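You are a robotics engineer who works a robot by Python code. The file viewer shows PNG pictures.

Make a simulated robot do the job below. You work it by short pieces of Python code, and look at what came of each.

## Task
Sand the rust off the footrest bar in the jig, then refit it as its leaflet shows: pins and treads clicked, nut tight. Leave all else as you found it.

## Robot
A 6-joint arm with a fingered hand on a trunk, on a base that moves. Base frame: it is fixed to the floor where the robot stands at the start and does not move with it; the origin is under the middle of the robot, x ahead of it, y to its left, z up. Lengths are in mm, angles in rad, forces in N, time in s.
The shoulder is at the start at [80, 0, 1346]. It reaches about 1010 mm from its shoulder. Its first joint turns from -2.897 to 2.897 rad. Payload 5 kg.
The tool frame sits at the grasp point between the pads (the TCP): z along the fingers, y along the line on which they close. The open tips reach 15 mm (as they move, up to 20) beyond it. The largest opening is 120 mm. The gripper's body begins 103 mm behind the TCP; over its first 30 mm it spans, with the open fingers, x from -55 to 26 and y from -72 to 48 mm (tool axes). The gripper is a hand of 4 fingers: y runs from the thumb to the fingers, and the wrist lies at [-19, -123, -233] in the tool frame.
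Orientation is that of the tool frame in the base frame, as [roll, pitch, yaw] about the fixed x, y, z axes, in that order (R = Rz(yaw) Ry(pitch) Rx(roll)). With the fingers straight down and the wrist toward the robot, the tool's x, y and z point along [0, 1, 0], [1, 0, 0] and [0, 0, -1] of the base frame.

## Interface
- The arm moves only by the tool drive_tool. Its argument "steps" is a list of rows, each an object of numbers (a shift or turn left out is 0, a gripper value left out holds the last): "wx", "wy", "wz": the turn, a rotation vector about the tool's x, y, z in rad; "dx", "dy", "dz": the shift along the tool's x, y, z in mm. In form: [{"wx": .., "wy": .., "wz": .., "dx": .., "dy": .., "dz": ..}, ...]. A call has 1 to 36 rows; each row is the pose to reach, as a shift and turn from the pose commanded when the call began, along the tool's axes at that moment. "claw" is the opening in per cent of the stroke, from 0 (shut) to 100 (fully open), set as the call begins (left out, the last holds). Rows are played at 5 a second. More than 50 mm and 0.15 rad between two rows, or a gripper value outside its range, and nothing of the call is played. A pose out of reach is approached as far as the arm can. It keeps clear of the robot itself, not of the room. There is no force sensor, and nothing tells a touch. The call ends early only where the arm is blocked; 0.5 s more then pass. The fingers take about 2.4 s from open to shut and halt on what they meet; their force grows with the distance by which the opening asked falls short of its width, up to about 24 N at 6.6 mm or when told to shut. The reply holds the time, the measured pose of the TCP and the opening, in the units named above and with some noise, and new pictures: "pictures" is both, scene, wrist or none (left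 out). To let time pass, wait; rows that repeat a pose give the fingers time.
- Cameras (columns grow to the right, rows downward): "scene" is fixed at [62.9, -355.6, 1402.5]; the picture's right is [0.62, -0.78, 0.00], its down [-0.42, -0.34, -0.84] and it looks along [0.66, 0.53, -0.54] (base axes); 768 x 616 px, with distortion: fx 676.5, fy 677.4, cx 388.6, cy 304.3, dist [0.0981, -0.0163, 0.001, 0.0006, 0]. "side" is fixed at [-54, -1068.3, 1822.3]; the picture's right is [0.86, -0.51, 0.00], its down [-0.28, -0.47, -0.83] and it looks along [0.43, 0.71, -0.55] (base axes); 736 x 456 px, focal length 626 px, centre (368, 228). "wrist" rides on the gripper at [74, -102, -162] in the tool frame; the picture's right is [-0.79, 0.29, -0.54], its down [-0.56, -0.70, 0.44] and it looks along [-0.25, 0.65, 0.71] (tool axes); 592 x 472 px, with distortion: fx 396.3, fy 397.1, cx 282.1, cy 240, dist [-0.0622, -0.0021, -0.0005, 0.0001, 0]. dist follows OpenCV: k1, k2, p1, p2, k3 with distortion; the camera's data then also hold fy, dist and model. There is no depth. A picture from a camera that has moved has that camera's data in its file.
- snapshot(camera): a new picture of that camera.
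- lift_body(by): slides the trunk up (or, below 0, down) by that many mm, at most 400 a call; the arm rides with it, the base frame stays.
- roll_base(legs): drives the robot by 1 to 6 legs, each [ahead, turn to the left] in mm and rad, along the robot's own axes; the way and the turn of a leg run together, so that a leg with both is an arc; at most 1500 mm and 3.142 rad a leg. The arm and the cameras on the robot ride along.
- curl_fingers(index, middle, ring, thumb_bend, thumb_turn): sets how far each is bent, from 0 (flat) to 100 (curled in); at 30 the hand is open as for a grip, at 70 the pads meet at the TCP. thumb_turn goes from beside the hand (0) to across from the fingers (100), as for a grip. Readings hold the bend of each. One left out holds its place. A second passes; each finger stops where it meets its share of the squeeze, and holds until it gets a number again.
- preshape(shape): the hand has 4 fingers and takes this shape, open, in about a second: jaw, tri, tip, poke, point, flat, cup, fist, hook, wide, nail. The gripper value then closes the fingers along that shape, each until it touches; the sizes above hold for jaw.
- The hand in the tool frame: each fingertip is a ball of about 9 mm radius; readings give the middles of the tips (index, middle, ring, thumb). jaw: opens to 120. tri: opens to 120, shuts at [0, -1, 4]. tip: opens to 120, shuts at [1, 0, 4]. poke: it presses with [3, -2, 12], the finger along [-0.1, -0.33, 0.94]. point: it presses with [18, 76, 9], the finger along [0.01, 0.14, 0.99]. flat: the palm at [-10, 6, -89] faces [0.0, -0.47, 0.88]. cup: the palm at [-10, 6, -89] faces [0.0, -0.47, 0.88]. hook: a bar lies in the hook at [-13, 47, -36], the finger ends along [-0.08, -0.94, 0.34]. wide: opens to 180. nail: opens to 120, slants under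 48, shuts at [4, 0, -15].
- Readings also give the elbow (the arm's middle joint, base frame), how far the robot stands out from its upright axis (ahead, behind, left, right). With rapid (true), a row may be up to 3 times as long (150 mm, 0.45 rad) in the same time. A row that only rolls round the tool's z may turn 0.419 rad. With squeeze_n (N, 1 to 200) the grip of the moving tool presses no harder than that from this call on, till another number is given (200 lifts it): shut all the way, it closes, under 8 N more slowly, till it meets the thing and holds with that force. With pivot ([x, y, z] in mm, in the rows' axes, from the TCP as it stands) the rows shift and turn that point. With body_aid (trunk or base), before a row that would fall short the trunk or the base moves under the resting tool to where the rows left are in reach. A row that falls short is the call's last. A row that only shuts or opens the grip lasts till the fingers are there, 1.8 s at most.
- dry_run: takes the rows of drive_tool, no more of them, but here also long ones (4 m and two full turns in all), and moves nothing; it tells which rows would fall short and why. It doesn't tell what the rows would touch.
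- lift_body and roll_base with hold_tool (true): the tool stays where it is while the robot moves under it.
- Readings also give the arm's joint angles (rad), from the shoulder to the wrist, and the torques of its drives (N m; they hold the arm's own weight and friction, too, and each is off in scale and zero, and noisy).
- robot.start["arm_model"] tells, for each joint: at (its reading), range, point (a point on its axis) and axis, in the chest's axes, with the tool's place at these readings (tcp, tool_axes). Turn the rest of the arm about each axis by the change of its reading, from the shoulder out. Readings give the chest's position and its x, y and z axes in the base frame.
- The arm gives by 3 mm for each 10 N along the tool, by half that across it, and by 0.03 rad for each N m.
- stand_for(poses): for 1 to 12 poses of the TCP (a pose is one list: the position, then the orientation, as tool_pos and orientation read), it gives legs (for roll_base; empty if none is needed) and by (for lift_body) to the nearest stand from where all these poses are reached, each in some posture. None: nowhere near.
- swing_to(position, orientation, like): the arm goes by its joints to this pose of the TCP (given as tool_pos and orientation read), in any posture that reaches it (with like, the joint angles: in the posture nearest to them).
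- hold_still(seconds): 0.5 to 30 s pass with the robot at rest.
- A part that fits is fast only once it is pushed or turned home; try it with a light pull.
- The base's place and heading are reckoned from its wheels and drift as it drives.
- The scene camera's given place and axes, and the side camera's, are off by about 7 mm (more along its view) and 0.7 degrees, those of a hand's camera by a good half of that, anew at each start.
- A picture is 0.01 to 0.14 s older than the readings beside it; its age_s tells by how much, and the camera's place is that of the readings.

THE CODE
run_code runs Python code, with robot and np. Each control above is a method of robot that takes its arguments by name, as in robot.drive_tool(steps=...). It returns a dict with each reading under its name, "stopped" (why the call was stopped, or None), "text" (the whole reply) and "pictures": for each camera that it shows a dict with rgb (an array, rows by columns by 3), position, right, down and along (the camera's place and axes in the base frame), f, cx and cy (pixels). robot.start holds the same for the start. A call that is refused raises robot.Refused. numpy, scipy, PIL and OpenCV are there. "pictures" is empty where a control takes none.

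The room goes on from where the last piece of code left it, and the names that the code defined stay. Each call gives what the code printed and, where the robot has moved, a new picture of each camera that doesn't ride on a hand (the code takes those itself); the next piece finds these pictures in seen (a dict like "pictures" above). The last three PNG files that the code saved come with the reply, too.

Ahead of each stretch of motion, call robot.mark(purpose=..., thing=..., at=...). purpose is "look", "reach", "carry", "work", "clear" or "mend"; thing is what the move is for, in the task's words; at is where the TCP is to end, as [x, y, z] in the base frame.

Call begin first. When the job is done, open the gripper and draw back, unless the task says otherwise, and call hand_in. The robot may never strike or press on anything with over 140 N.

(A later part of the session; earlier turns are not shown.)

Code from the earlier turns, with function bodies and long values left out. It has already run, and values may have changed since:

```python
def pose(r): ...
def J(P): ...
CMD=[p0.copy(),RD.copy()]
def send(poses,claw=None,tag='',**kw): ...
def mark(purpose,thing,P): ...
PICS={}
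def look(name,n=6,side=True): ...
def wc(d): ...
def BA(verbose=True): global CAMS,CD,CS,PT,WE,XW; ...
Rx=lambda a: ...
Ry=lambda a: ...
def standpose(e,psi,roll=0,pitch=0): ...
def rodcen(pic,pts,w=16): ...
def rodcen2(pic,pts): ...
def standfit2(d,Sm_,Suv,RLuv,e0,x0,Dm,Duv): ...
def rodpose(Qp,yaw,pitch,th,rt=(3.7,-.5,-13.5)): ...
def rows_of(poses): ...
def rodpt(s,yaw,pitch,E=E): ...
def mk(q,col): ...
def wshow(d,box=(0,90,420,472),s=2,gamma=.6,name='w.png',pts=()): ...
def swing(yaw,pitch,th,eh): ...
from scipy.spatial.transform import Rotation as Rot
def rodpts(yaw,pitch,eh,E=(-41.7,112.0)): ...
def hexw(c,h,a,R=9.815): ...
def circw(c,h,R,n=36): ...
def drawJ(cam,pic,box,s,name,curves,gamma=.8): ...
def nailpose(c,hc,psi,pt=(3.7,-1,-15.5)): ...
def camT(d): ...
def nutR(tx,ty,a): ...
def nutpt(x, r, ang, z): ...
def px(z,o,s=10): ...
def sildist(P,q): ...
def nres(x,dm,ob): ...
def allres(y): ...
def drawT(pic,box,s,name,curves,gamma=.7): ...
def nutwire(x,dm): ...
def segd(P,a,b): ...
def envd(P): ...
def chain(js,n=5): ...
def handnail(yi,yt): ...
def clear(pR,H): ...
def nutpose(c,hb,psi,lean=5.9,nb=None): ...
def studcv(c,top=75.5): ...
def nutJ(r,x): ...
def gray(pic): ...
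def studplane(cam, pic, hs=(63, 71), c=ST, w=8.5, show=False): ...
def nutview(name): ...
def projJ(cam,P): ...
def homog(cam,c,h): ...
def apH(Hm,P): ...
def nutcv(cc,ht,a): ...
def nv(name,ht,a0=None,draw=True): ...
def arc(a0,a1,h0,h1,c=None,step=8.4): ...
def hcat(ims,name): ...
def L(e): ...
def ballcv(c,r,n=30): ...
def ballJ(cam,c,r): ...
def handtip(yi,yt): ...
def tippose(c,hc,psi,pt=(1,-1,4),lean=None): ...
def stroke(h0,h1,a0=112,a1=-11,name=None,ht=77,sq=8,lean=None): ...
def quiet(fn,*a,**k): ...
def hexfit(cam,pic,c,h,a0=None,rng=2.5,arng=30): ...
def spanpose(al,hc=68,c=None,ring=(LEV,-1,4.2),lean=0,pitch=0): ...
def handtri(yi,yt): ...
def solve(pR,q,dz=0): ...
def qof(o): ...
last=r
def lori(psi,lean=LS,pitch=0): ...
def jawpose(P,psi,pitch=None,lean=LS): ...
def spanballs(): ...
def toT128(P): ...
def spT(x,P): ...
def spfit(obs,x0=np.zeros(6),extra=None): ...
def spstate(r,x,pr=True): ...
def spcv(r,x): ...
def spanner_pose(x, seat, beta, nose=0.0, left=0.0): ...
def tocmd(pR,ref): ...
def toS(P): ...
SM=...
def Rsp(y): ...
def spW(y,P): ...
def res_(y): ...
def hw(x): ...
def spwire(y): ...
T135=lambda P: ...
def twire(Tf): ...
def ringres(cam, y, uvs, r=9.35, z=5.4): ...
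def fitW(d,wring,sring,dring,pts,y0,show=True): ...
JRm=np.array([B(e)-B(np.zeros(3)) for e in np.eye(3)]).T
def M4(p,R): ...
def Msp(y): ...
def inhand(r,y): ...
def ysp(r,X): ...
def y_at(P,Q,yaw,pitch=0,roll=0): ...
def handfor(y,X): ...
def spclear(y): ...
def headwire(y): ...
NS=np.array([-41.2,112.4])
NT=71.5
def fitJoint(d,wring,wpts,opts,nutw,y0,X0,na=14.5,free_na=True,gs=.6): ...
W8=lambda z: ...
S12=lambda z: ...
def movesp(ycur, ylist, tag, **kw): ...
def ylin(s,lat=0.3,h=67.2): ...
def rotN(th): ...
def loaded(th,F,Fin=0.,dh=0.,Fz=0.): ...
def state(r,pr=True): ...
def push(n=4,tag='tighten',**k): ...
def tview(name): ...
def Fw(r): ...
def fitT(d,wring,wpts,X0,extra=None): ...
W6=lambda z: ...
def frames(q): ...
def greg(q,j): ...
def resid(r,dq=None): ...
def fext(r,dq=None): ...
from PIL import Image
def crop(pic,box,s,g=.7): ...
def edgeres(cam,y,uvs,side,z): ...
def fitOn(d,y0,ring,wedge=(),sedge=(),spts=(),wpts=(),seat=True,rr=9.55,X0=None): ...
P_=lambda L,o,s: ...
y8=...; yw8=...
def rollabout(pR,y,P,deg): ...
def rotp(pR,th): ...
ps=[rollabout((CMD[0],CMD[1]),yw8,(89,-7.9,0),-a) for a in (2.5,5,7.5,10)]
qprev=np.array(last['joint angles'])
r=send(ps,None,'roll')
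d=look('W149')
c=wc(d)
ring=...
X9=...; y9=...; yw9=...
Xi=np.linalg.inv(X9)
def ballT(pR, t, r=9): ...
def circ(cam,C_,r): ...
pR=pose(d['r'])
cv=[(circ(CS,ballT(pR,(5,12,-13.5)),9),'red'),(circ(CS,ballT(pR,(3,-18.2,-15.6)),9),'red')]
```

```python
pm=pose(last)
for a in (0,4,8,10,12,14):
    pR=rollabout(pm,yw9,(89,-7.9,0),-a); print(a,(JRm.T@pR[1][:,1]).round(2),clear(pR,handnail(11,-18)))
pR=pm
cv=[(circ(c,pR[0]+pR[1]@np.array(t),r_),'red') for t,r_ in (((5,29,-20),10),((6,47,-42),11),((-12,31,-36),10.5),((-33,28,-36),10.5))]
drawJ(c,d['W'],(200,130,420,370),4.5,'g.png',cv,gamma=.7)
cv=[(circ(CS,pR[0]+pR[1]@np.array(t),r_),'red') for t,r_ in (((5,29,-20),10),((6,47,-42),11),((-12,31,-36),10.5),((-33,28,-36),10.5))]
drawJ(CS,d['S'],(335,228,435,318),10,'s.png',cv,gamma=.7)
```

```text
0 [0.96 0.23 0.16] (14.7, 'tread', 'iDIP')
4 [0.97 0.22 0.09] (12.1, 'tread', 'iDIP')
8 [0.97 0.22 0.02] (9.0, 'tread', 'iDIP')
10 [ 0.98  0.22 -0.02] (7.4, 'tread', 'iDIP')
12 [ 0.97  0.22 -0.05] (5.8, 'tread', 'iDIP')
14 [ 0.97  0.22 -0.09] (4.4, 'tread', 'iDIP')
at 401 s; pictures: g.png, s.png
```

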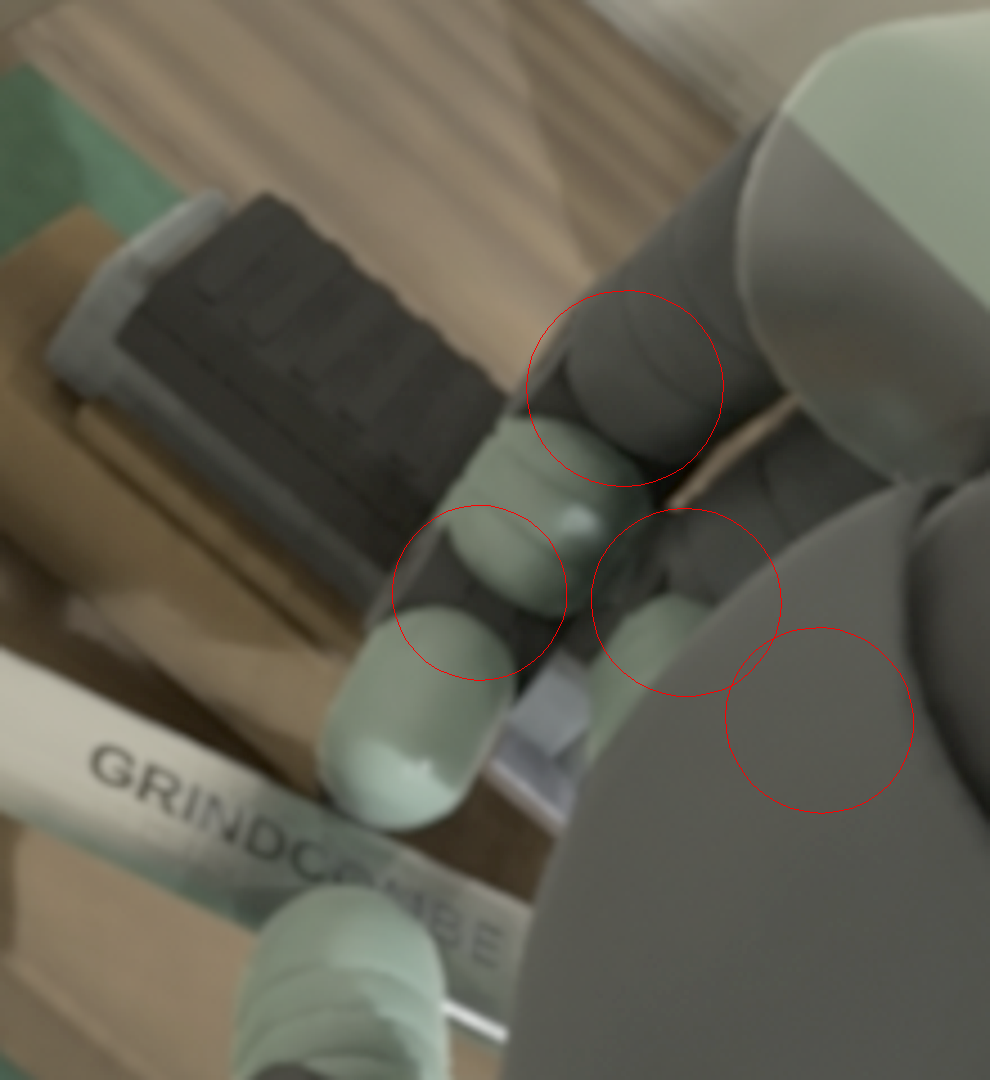

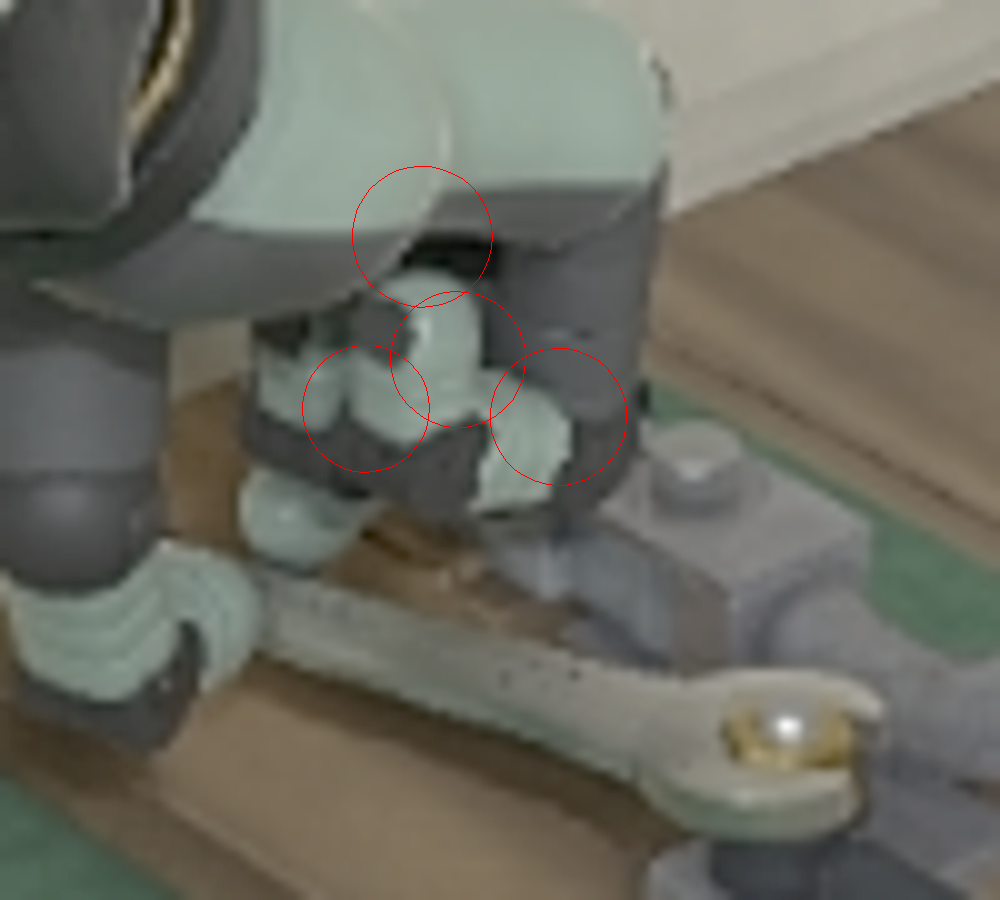

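```python
def handnail(yi,yt):
    return chain([((2.5,yt,-16),9.5,'ttip'),((2,yt-22,-20),11.5,'tIP'),((0,-52,-56),13.5,'tMCP'),((0,-45,-110),17,'tbase')])+chain([((4.5,yi,-14),9.5,'itip'),((5,yi+18,-20),10,'iDIP'),((6,42+.45*yi,-42),11,'iPIP'),((10,25,-85),12,'iMCP')])+chain([((-12,-3,-43),10.5,'mDIP'),((-12,31,-33),11,'mPIP'),((-12,25,-85),12,'mMCP')])+chain([((-33,-6,-46),10.5,'rDIP'),((-33,29,-33),11,'rPIP'),((-35,22,-85),12,'rMCP')])
pR=rollabout(pm,yw9,(89,-7.9,0),-10); H=handnail(11,-18)
print(clear(pR,H),clear(pR,[h for h in H if h[2][0] in 'mr']))
ps=[rollabout((CMD[0],CMD[1]),yw9,(89,-7.9,0),-a) for a in (2.5,5,7.5,10)]
t_=robot.dry_run(steps=rows_of(ps))['text']; assert t_.startswith('every') and clear(pR,H)[0]>4
mark('mend','spanner',J(ps[-1][0]))
qprev=np.array(last['joint angles'])
r=send(ps,None,'roll'); print(r['fingertips'],r['gripper_width'],fext(r,np.array(r['joint angles'])-qprev))
d=look('W150'); c=wc(d)
crop(d['W'],(225,255,335,375),8).save('g.png')
drawJ(c,d['W'],(62,200,162,280),10,'w.png',[],gamma=.8)
drawJ(CS,d['S'],(300,258,430,325),8,'s.png',spwire(y9),gamma=.7)
```

```text
(7.4, 'tread', 'iDIP') (9.6, 'pin', 'rPIP')
roll t 401.7 J [-61.85 204.06  53.91] psi 12.8 err [-2.14 -0.45  1.82] rot(mrad) [-3.9  2.6 -4.6] w 6.4 stop None
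[[5.0, 10.1, -15.0], [-10.8, -3.1, -69.2], [-32.4, -5.1, -77.0], [3.0, -19.2, -14.2]] 6.4 [ 4.1  0.4 -2.5]
at 402 s; pictures: scene, side, g.png, w.png, s.png
```

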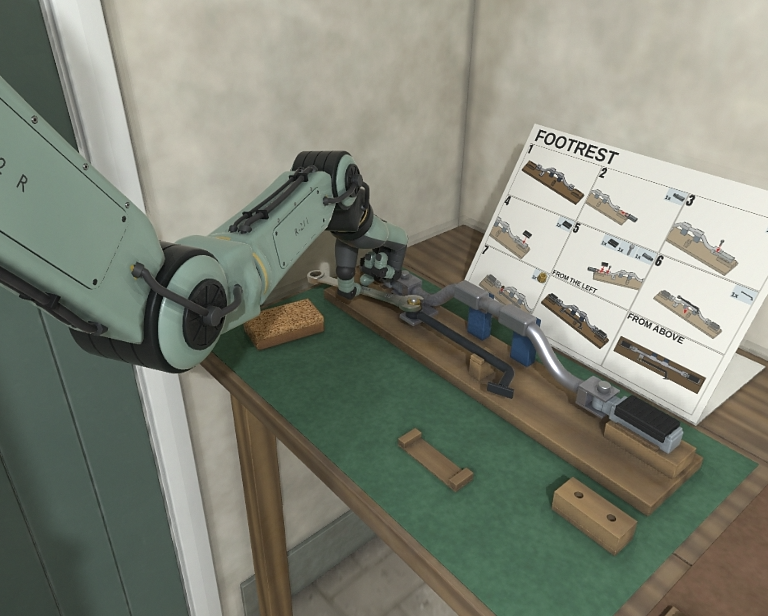

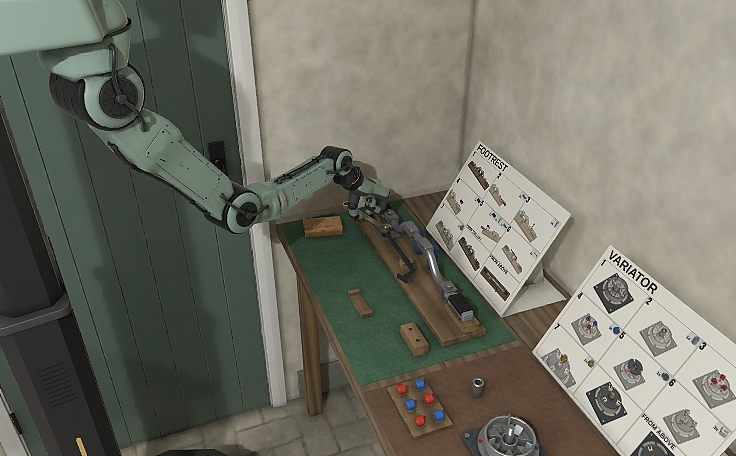

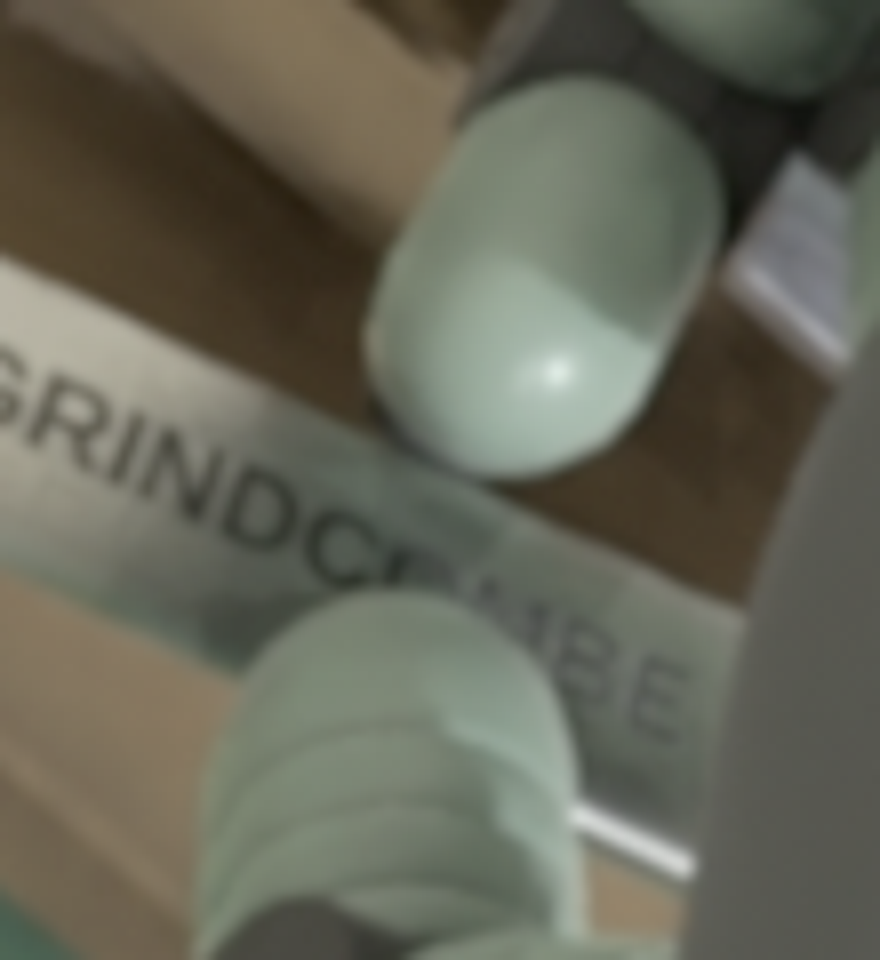

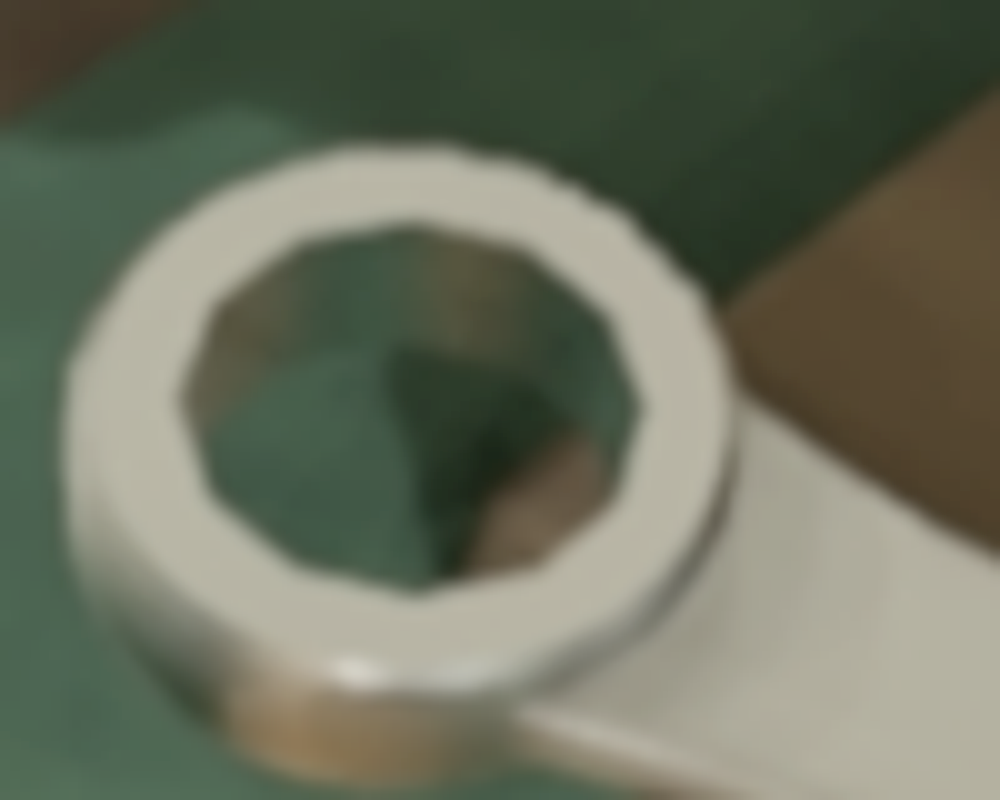

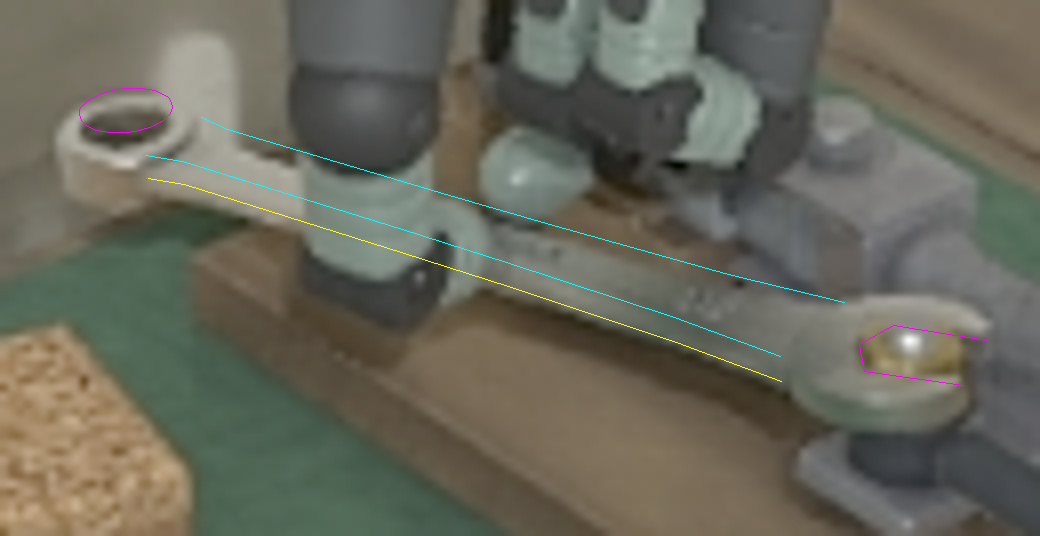

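```python
ring=P_([(180,400),(212,305),(300,243),(412,220),(527,245),(610,315),(643,408),(615,503),(535,570),(415,595),(297,568),(212,492)],(62,200),10)
y10,yw10,X10=fitOn(d,y9,ring,wedge=[(P_([(20,265),(250,378),(600,540),(730,603)],(225,255),8),1,2.0)],
  spts=[('ring',P_([(126,124)],(300,258),8)[0]),('At',P_([(988,330)],(300,258),8)[0]),('Bt',P_([(955,385)],(300,258),8)[0])])
Xi=np.linalg.inv(X10); print(X10.round(2))
ims=[crop(PICS[k]['S'],(335,268,385,308),12) for k in ('W148','W149','W150')]+[crop(PICS['W150']['D'],(345,200,379,227),18)]
W_=Image.new('RGB',(1212,966))
for i,im in enumerate(ims): W_.paste(im,((i%2)*600,(i//2)*480))
W_.save('s.png')
for k in ('W135','W136','W137','W138'): print(k,PICS[k]['r']['fingertips'],PICS[k]['r']['shape'])
ims=[crop(PICS[k]['W'],(225,225,345,385),4) for k in ('W135','W136','W137','W138')]
W_=Image.new('RGB',(960,1280))
for i,im in enumerate(ims): W_.paste(im,((i%2)*480,(i//2)*640))
W_.save('g.png')
```

```text
y [-90.1 291.2  53.  -75.   -4.1   1.7] e [ 0.8 -0.1  0.3] sd [0.82 0.49 0.98 0.26 0.33 1.38 0.57 0.46 0.77]
res [ 0.5  0.7 -0.6 -0.3  0.4  0.   0.1  0.2  0.  -0.2  0.  -0.4 -0.1  0.3 -0.1  0.7  0.2 -0.2 -0.3  1.2  2.  -0.6  0.9 -0.2  0.3 -1.4  1.1]
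seat [-42.1 113.1  66.4] index in spanner [89.2 16.2  9.4] thumb [ 90.  -13.2   9.8]
[[-0.99  0.04  0.14 91.28]
 [ 0.04  1.   -0.05 -8.86]
 [-0.14 -0.04 -0.99  7.53]
 [ 0.    0.    0.    1.  ]]
W135 [[6.0, 12.4, -15.1], [-11.9, -5.0, -60.7], [-33.1, -7.9, -70.6], [3.0, -18.1, -16.4]] nail
W136 [[5.2, 12.7, -14.9], [-11.4, -4.1, -64.9], [-32.3, -7.0, -73.1], [3.0, -17.7, -17.9]] nail
W137 [[5.2, 12.7, -14.9], [-12.6, -4.1, -62.6], [-32.3, -7.0, -73.1], [3.0, -17.7, -17.9]] nail
W138 [[5.0, 12.8, -14.3], [-12.6, -4.1, -62.6], [-33.0, -6.8, -72.2], [4.3, -16.8, -17.0]] nail
at 402 s; pictures: s.png, g.png
```

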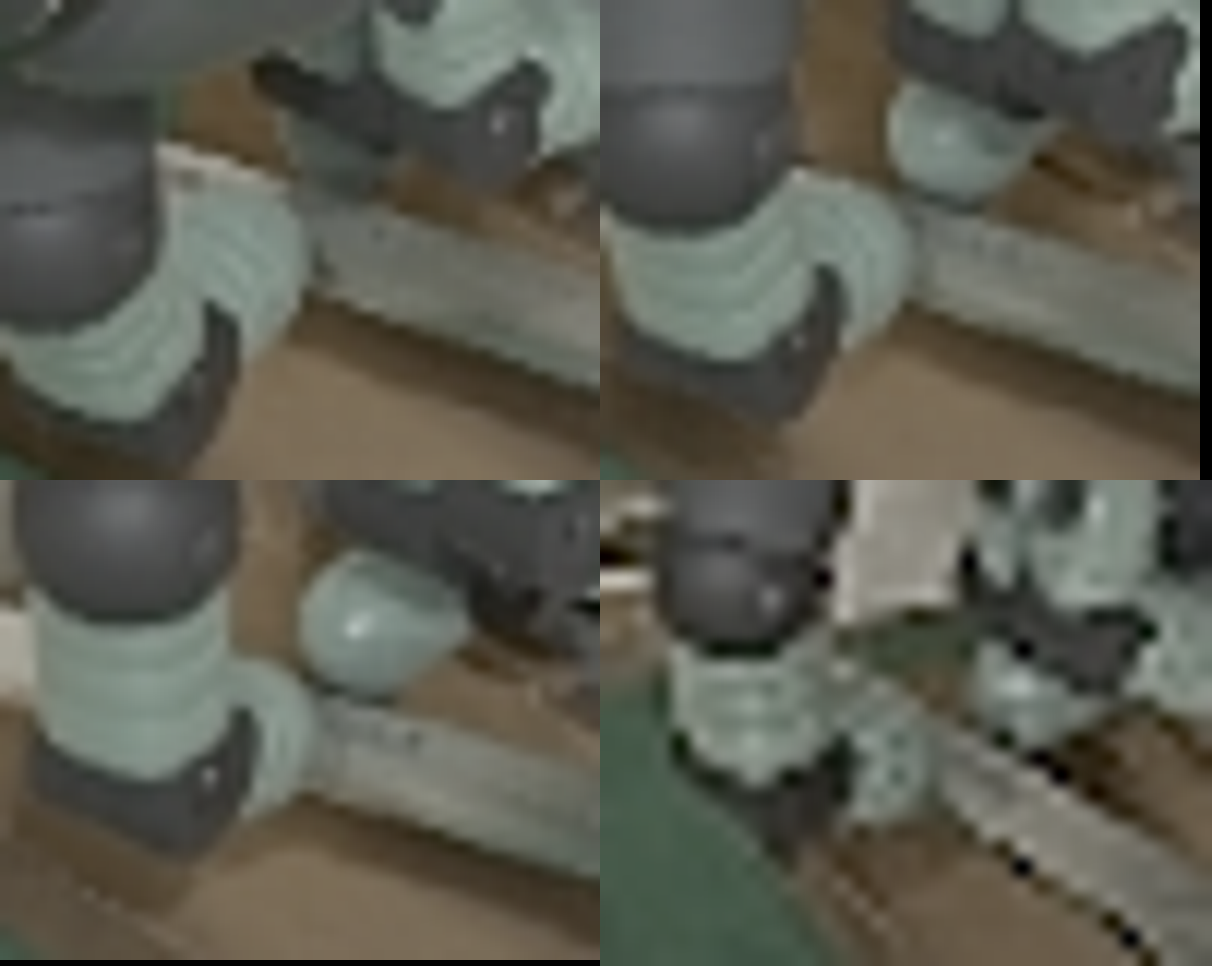

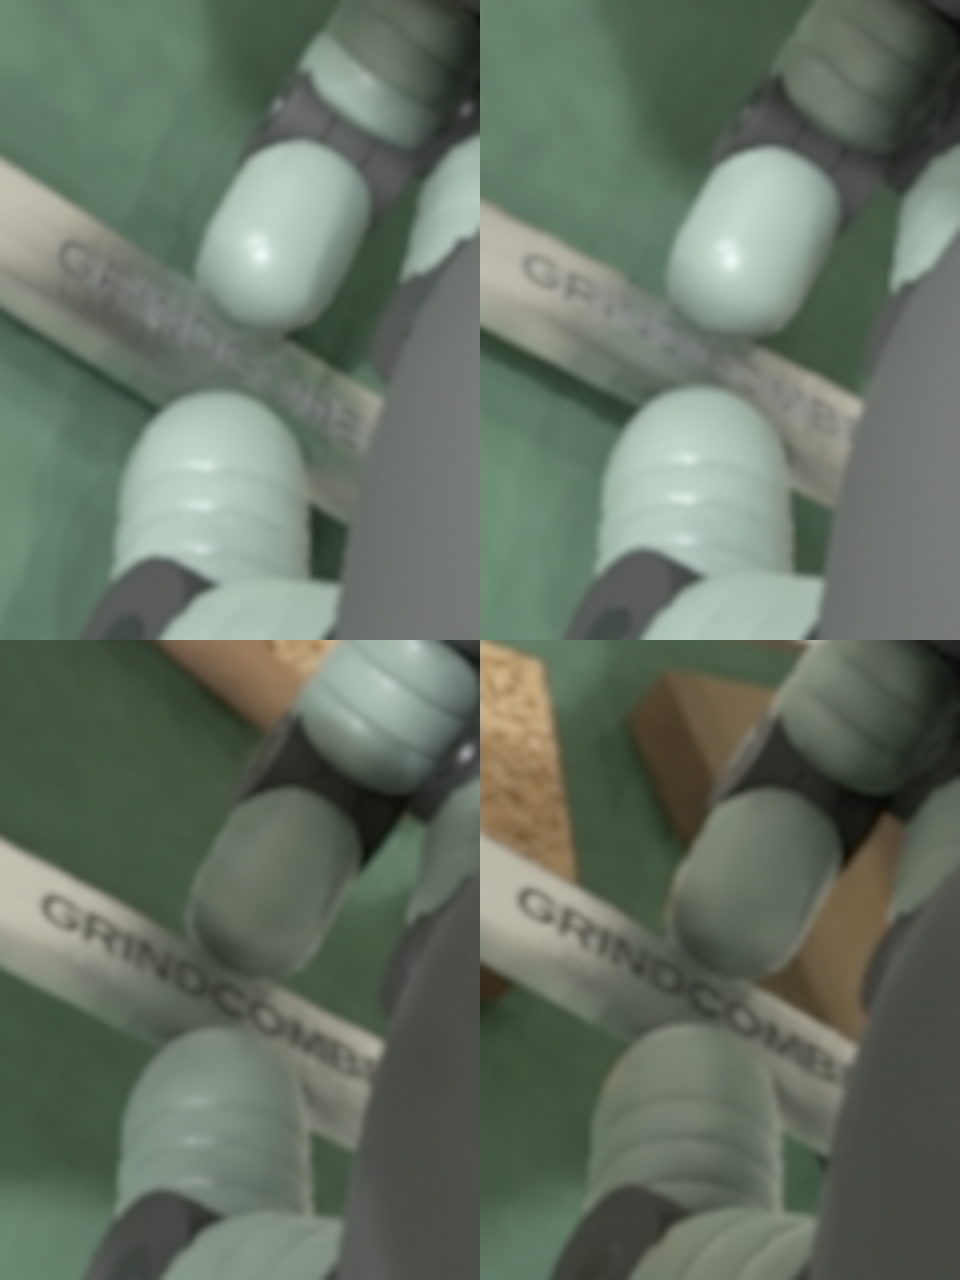

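```python
SEAT=SM['seat']
# hand pose (measured) carrying the spanner rigidly to a wanted pose; commanded = measured - usual offset
OFF=JRm@np.array([-1.3,0.3,0.2])
def cmdfor(y,X):
    p,R=handfor(y,X); return p-OFF,R
yt=y_at(SEAT,(NS[0],NS[1],67.0),-75+1.8,0,0)
tg=cmdfor(yt,X10); print(J(tg[0]).round(1),J(CMD[0]).round(1),J(pose(last)[0]).round(1),Rot.from_matrix(tg[1]@CMD[1].T).as_rotvec(degrees=True).round(1),clear(tg,handnail(11,-18)))
def interp(a,b,n):
    w=Rot.from_matrix(b[1]@a[1].T).as_rotvec()
    return [(a[0]+(b[0]-a[0])*t,Rot.from_rotvec(w*t).as_matrix()@a[1]) for t in np.arange(1,n+1)/n]
ps=interp((CMD[0],CMD[1]),tg,3)
t_=robot.dry_run(steps=rows_of(ps))['text']; assert t_.startswith('every')
mark('work','nut',J(tg[0]))
qprev=np.array(last['joint angles'])
r=send(ps,None,'unload'); print(r['fingertips'],r['gripper_width'],fext(r,np.array(r['joint angles'])-qprev))
d=look('W151'); c=wc(d); yy=ysp(r,X10); print(yy.round(1),spW(yy,SEAT).round(1))
drawJ(c,d['W'],(60,150,505,472),2.1,'w2.png',spwire(yy),gamma=.8)
drawJ(c,d['W'],(62,200,162,280),10,'w.png',spwire(yy),gamma=.8)
drawJ(CS,d['S'],(300,258,430,325),8,'s.png',spwire(yy),gamma=.7)
```

```text
[-62.1 202.9  61.2] [-59.7 204.5  52.1] [-61.9 204.1  53.9] [4.1 1.9 2. ] (8.9, 'pin', 'rPIP')
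unload t 402.7 J [-62.63 205.04  61.61] psi 14.9 err [-0.54  2.15  0.44] rot(mrad) [-6.1  1.7 -4.1] w 6.2 stop None
[[5.0, 10.1, -15.0], [-10.8, -3.1, -69.2], [-32.4, -5.1, -77.0], [3.5, -19.7, -13.4]] 6.2 [-0.3 -2.6  1.7]
[-94.5 291.2  67.4 -73.    0.1   0.4] [-40.2 114.3  67.1]
at 403 s; pictures: scene, side, w2.png, w.png, s.png
```

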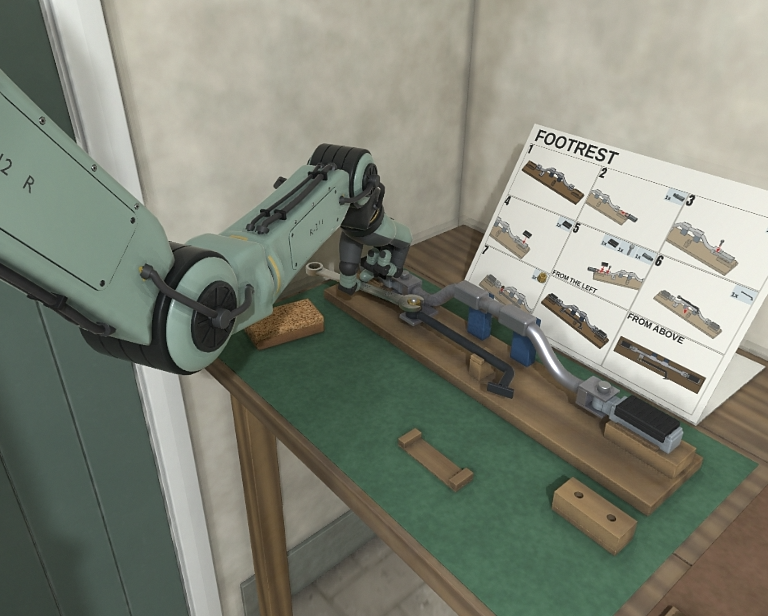

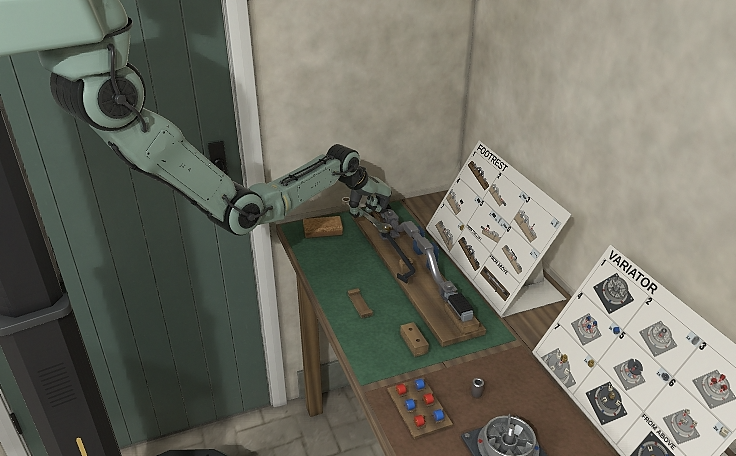

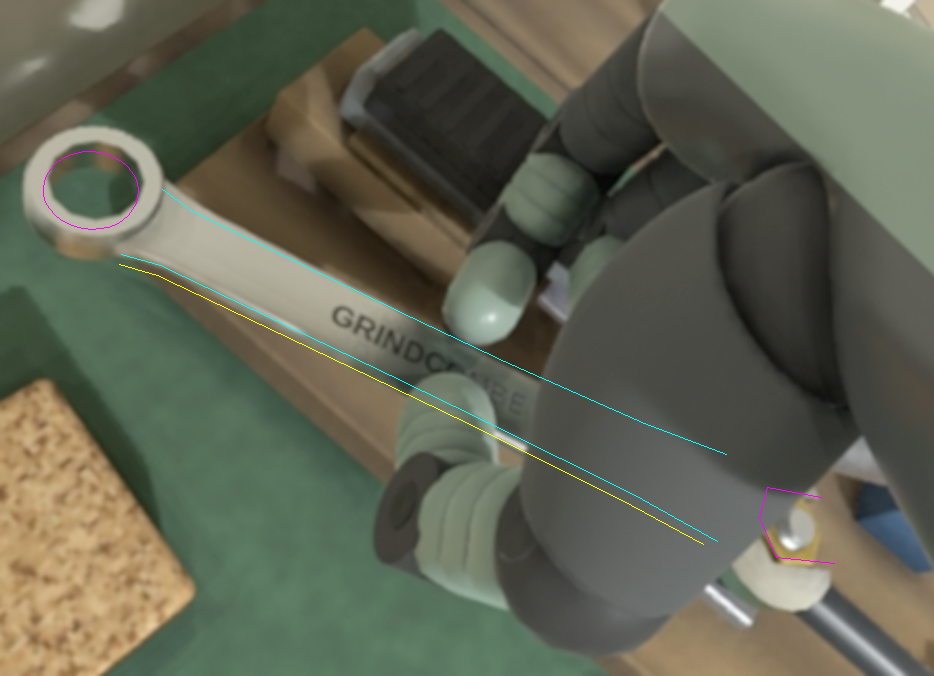

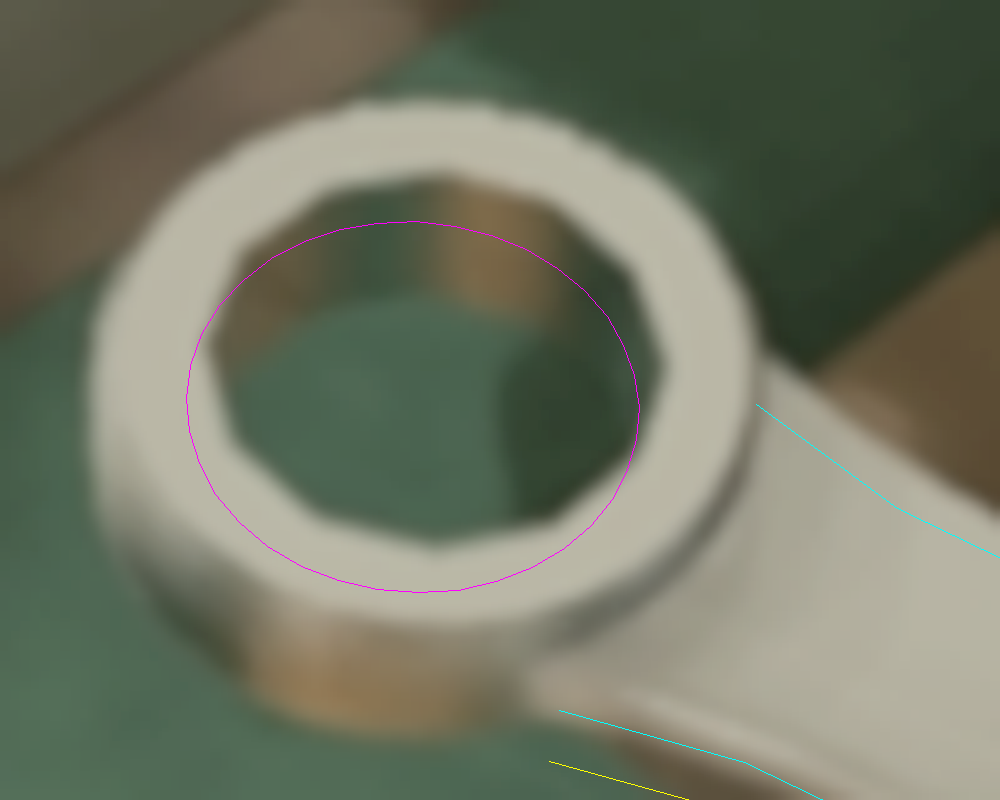

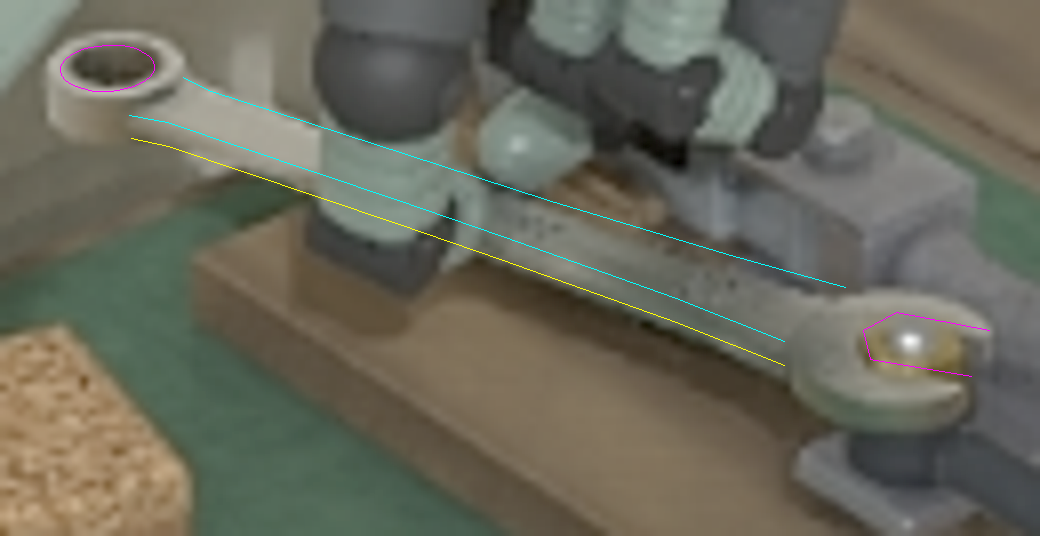

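```python
ring=P_([(208,345),(240,252),(328,190),(442,170),(553,198),(635,270),(668,365),(638,458),(558,522),(440,543),(318,517),(235,440)],(62,200),10)
y11,yw11,X11=fitOn(d,yy,ring,wedge=[(P_([(200,207),(300,262),(400,315),(520,373)],(60,150),2.1),1,2.0)],
  spts=[('ring',P_([(116,63)],(300,258),8)[0]),('At',P_([(988,330)],(300,258),8)[0]),('Bt',P_([(962,383)],(300,258),8)[0])],wpts=[('Bt',P_([(828,566)],(60,150),2.1)[0])])
print(X11.round(2))
e=y11[:3]-yw11[:3]
drawJ(c,d['W'],(405,370,475,450),12,'w.png',[(hexw(NS,NT,30+30,9.85)-e,'red')]+headwire(yw11),gamma=.8)
drawJ(c,d['W'],(405,370,475,450),12,'w2.png',[],gamma=.8)
```

```text
y [-92.3 291.3  69.2 -74.1   0.9  -0.2] e [ 0.1 -0.8  0.9] sd [0.72 0.49 0.99 0.22 0.32 1.13 0.49 0.45 0.61]
res [ 0.   0.5  0.   0.6  1.   0.4  0.6  0.5  0.2 -0.5  0.7  0.2 -0.4  1.5  2.5  1.6  0.  -1.3  0.2  1.9  1.3  0.5  0.2  2.2  0.1 -0.9  1.  -0.5  1.6]
seat [-41.5 113.4  66.4] index in spanner [89.  15.7  9.8] thumb [ 89.8 -14.2   9.2]
[[-0.99  0.02  0.13 91.73]
 [ 0.02  1.   -0.04 -6.73]
 [-0.13 -0.04 -0.99  6.58]
 [ 0.    0.    0.    1.  ]]
at 403 s; pictures: w.png, w2.png
```

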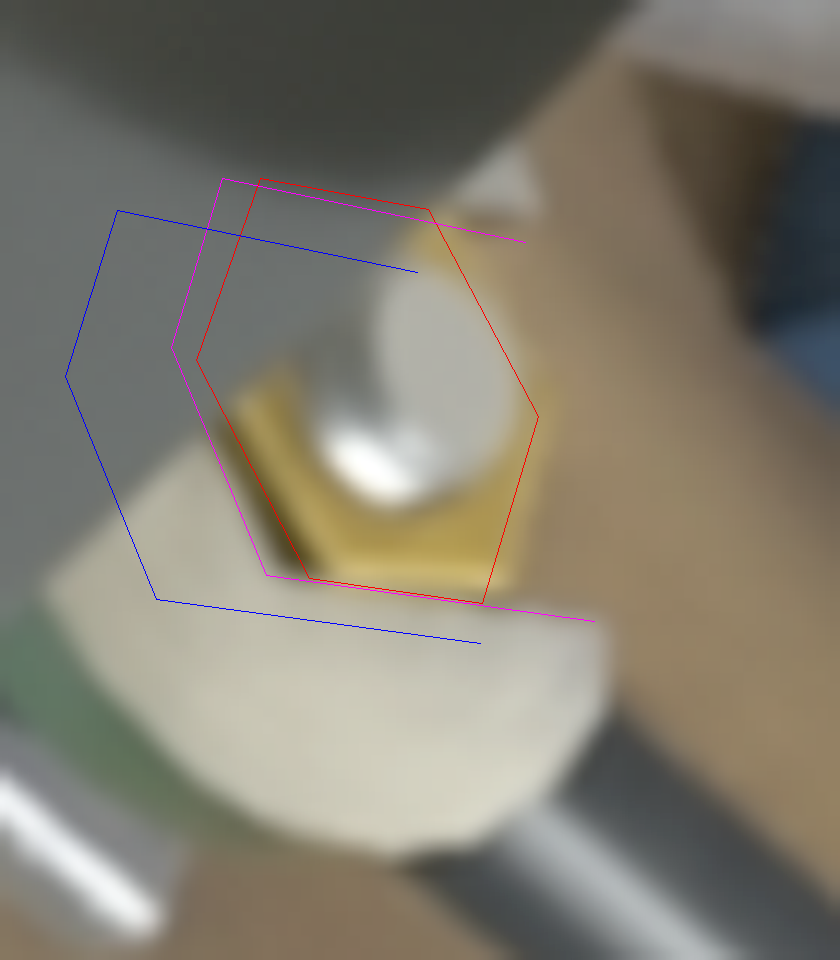

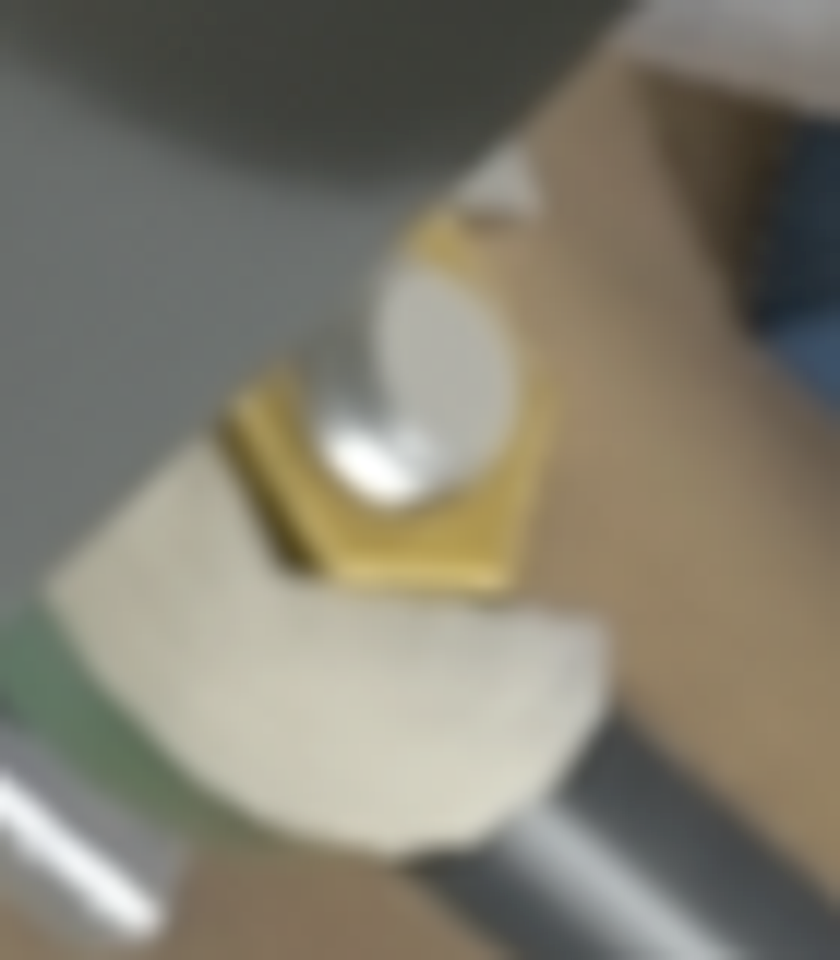

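```python
def ybite(beta,s,left=0.,h=67.0,pitch=0.,roll=0.):
    f_=np.array([np.cos(np.radians(beta)),np.sin(np.radians(beta))]); q=NS-s*f_+left*np.array([-f_[1],f_[0]])
    return y_at(SEAT,(q[0],q[1],h),beta-13.9,pitch,roll)
seq=[(-59,4),(-58,11),(-57,19),(-54,25),(-47.5,27),(-40,27),(-32,27),(-24,27),(-16,27),(-8.5,26.5),(-2,26),(2.8,25),(5,24)]
OFF=JRm@np.array([-1.0,0.6,0.3])
ps=[cmdfor(ybite(b,s),X11) for b,s in seq]
print('from',J(CMD[0]).round(1))
for (b,s),pR in zip(seq,ps): print(b,s,J(pR[0]).round(1),clear(pR,handnail(11,-18)),spclear(ybite(b,s)))
t_=robot.dry_run(steps=rows_of(ps))['text']; print(t_[:80])
print(robot.dry_run(steps=rows_of([cmdfor(ybite(5,0),X11)]))['text'][:60], clear(cmdfor(ybite(5,0),X11),handnail(11,-18)))
```

```text
from [-62.1 202.9  61.2]
-59 4 [-65.2 205.6  61.4] (11.7, 'pin', 'rPIP') (4.9, 'rod', 61.6)
-58 11 [-70.5 211.1  61.4] (15.8, 'pin', 'rPIP') (5.8, 'rod', 61.6)
-57 19 [-76.6 217.2  61.4] (17.8, 'tread', 'rPIP') (10.3, 'rod', 61.6)
-54 25 [-85.6 220.   61.4] (23.3, 'tread', 'rPIP') (14.8, 'rod', 61.6)
-47.5 27 [-98.9 215.7  61.4] (32.5, 'tread', 'rPIP') (15.9, 'rod', 61.6)
-40 27 [-112.   207.1   61.4] (42.4, 'tread', 'rPIP') (15.1, 'rod', 61.6)
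-32 27 [-124.5  196.2   61.4] (53.1, 'tread', 'rPIP') (14.2, 'rod', 61.6)
-24 27 [-135.5  183.7   61.4] (61.7, 'board', 'rPIP') (13.2, 'rod', 61.6)
-16 27 [-144.5  169.7   61.4] (64.1, 'board', 'rPIP') (12.2, 'rod', 61.6)
-8.5 26.5 [-150.7  155.5   61.4] (64.2, 'plate', 'rPIP') (10.7, 'rod', 61.6)
-2 26 [-154.4  142.7   61.4] (64.1, 'plate', 'rPIP') (9.3, 'rod', 61.6)
2.8 25 [-155.6  133.1   61.4] (63.7, 'plate', 'rPIP') (8.0, 'rod', 61.6)
5 24 [-155.4  128.7   61.4] (63.3, 'plate', 'rPIP') (7.2, 'rod', 61.6)
every row is in reach
fingertips at the last pose, as now bent (base frame): [[6
every row is in reach
fingertips at the last pose, as now be (48.3, 'plate', 'rPIP')
at 403 s; pictures: scene, side
```

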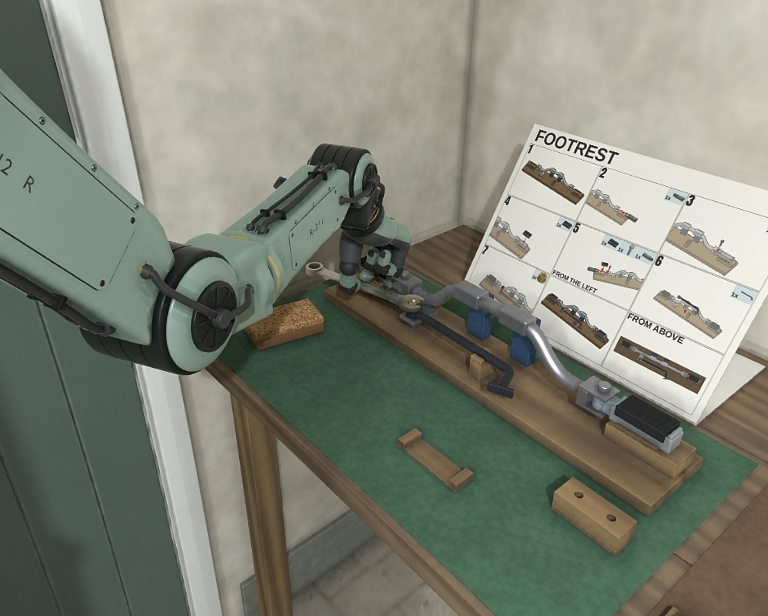

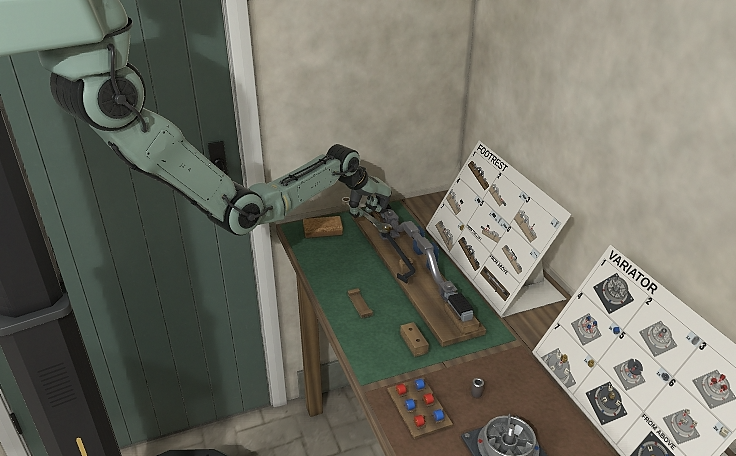

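```python
mark('work','nut',J(ps[-1][0]))
qprev=np.array(last['joint angles'])
r=send(ps,None,'swing back'); print(r['fingertips'],r['gripper_width'],fext(r,np.array(r['joint angles'])-qprev),r['joint angles'])
d=look('W152'); c=wc(d); yy=ysp(r,X11); print(yy.round(1),spW(yy,SEAT).round(1))
drawJ(c,d['W'],(60,150,592,472),1.9,'w2.png',spwire(yy)+nutcv(NS,NT,35),gamma=.8)
drawJ(c,d['W'],(62,200,162,280),10,'w.png',spwire(yy),gamma=.8)
drawJ(CS,d['S'],(345,270,440,335),10,'s.png',spwire(yy),gamma=.7)
```

```text
swing back t 405.7 J [-157.09  129.2    61.81] psi 80.2 err [-1.73  0.48  0.39] rot(mrad) [-3.1 -0.3 -2. ] w 5.5 stop None
[[13.0, 11.5, -12.5], [-10.8, -3.1, -69.2], [-32.4, -5.1, -77.0], [1.0, -12.1, -19.1]] 5.5 [-0.2 -0.1  2.7] [-0.091, 0.471, 0.0, 1.196, 0.599, -1.501, -1.087]
[-248.7  138.4   67.1   -8.8   -0.     0.2] [-65.8 110.3  67.1]
at 406 s; pictures: scene, side, w2.png, w.png, s.png
```

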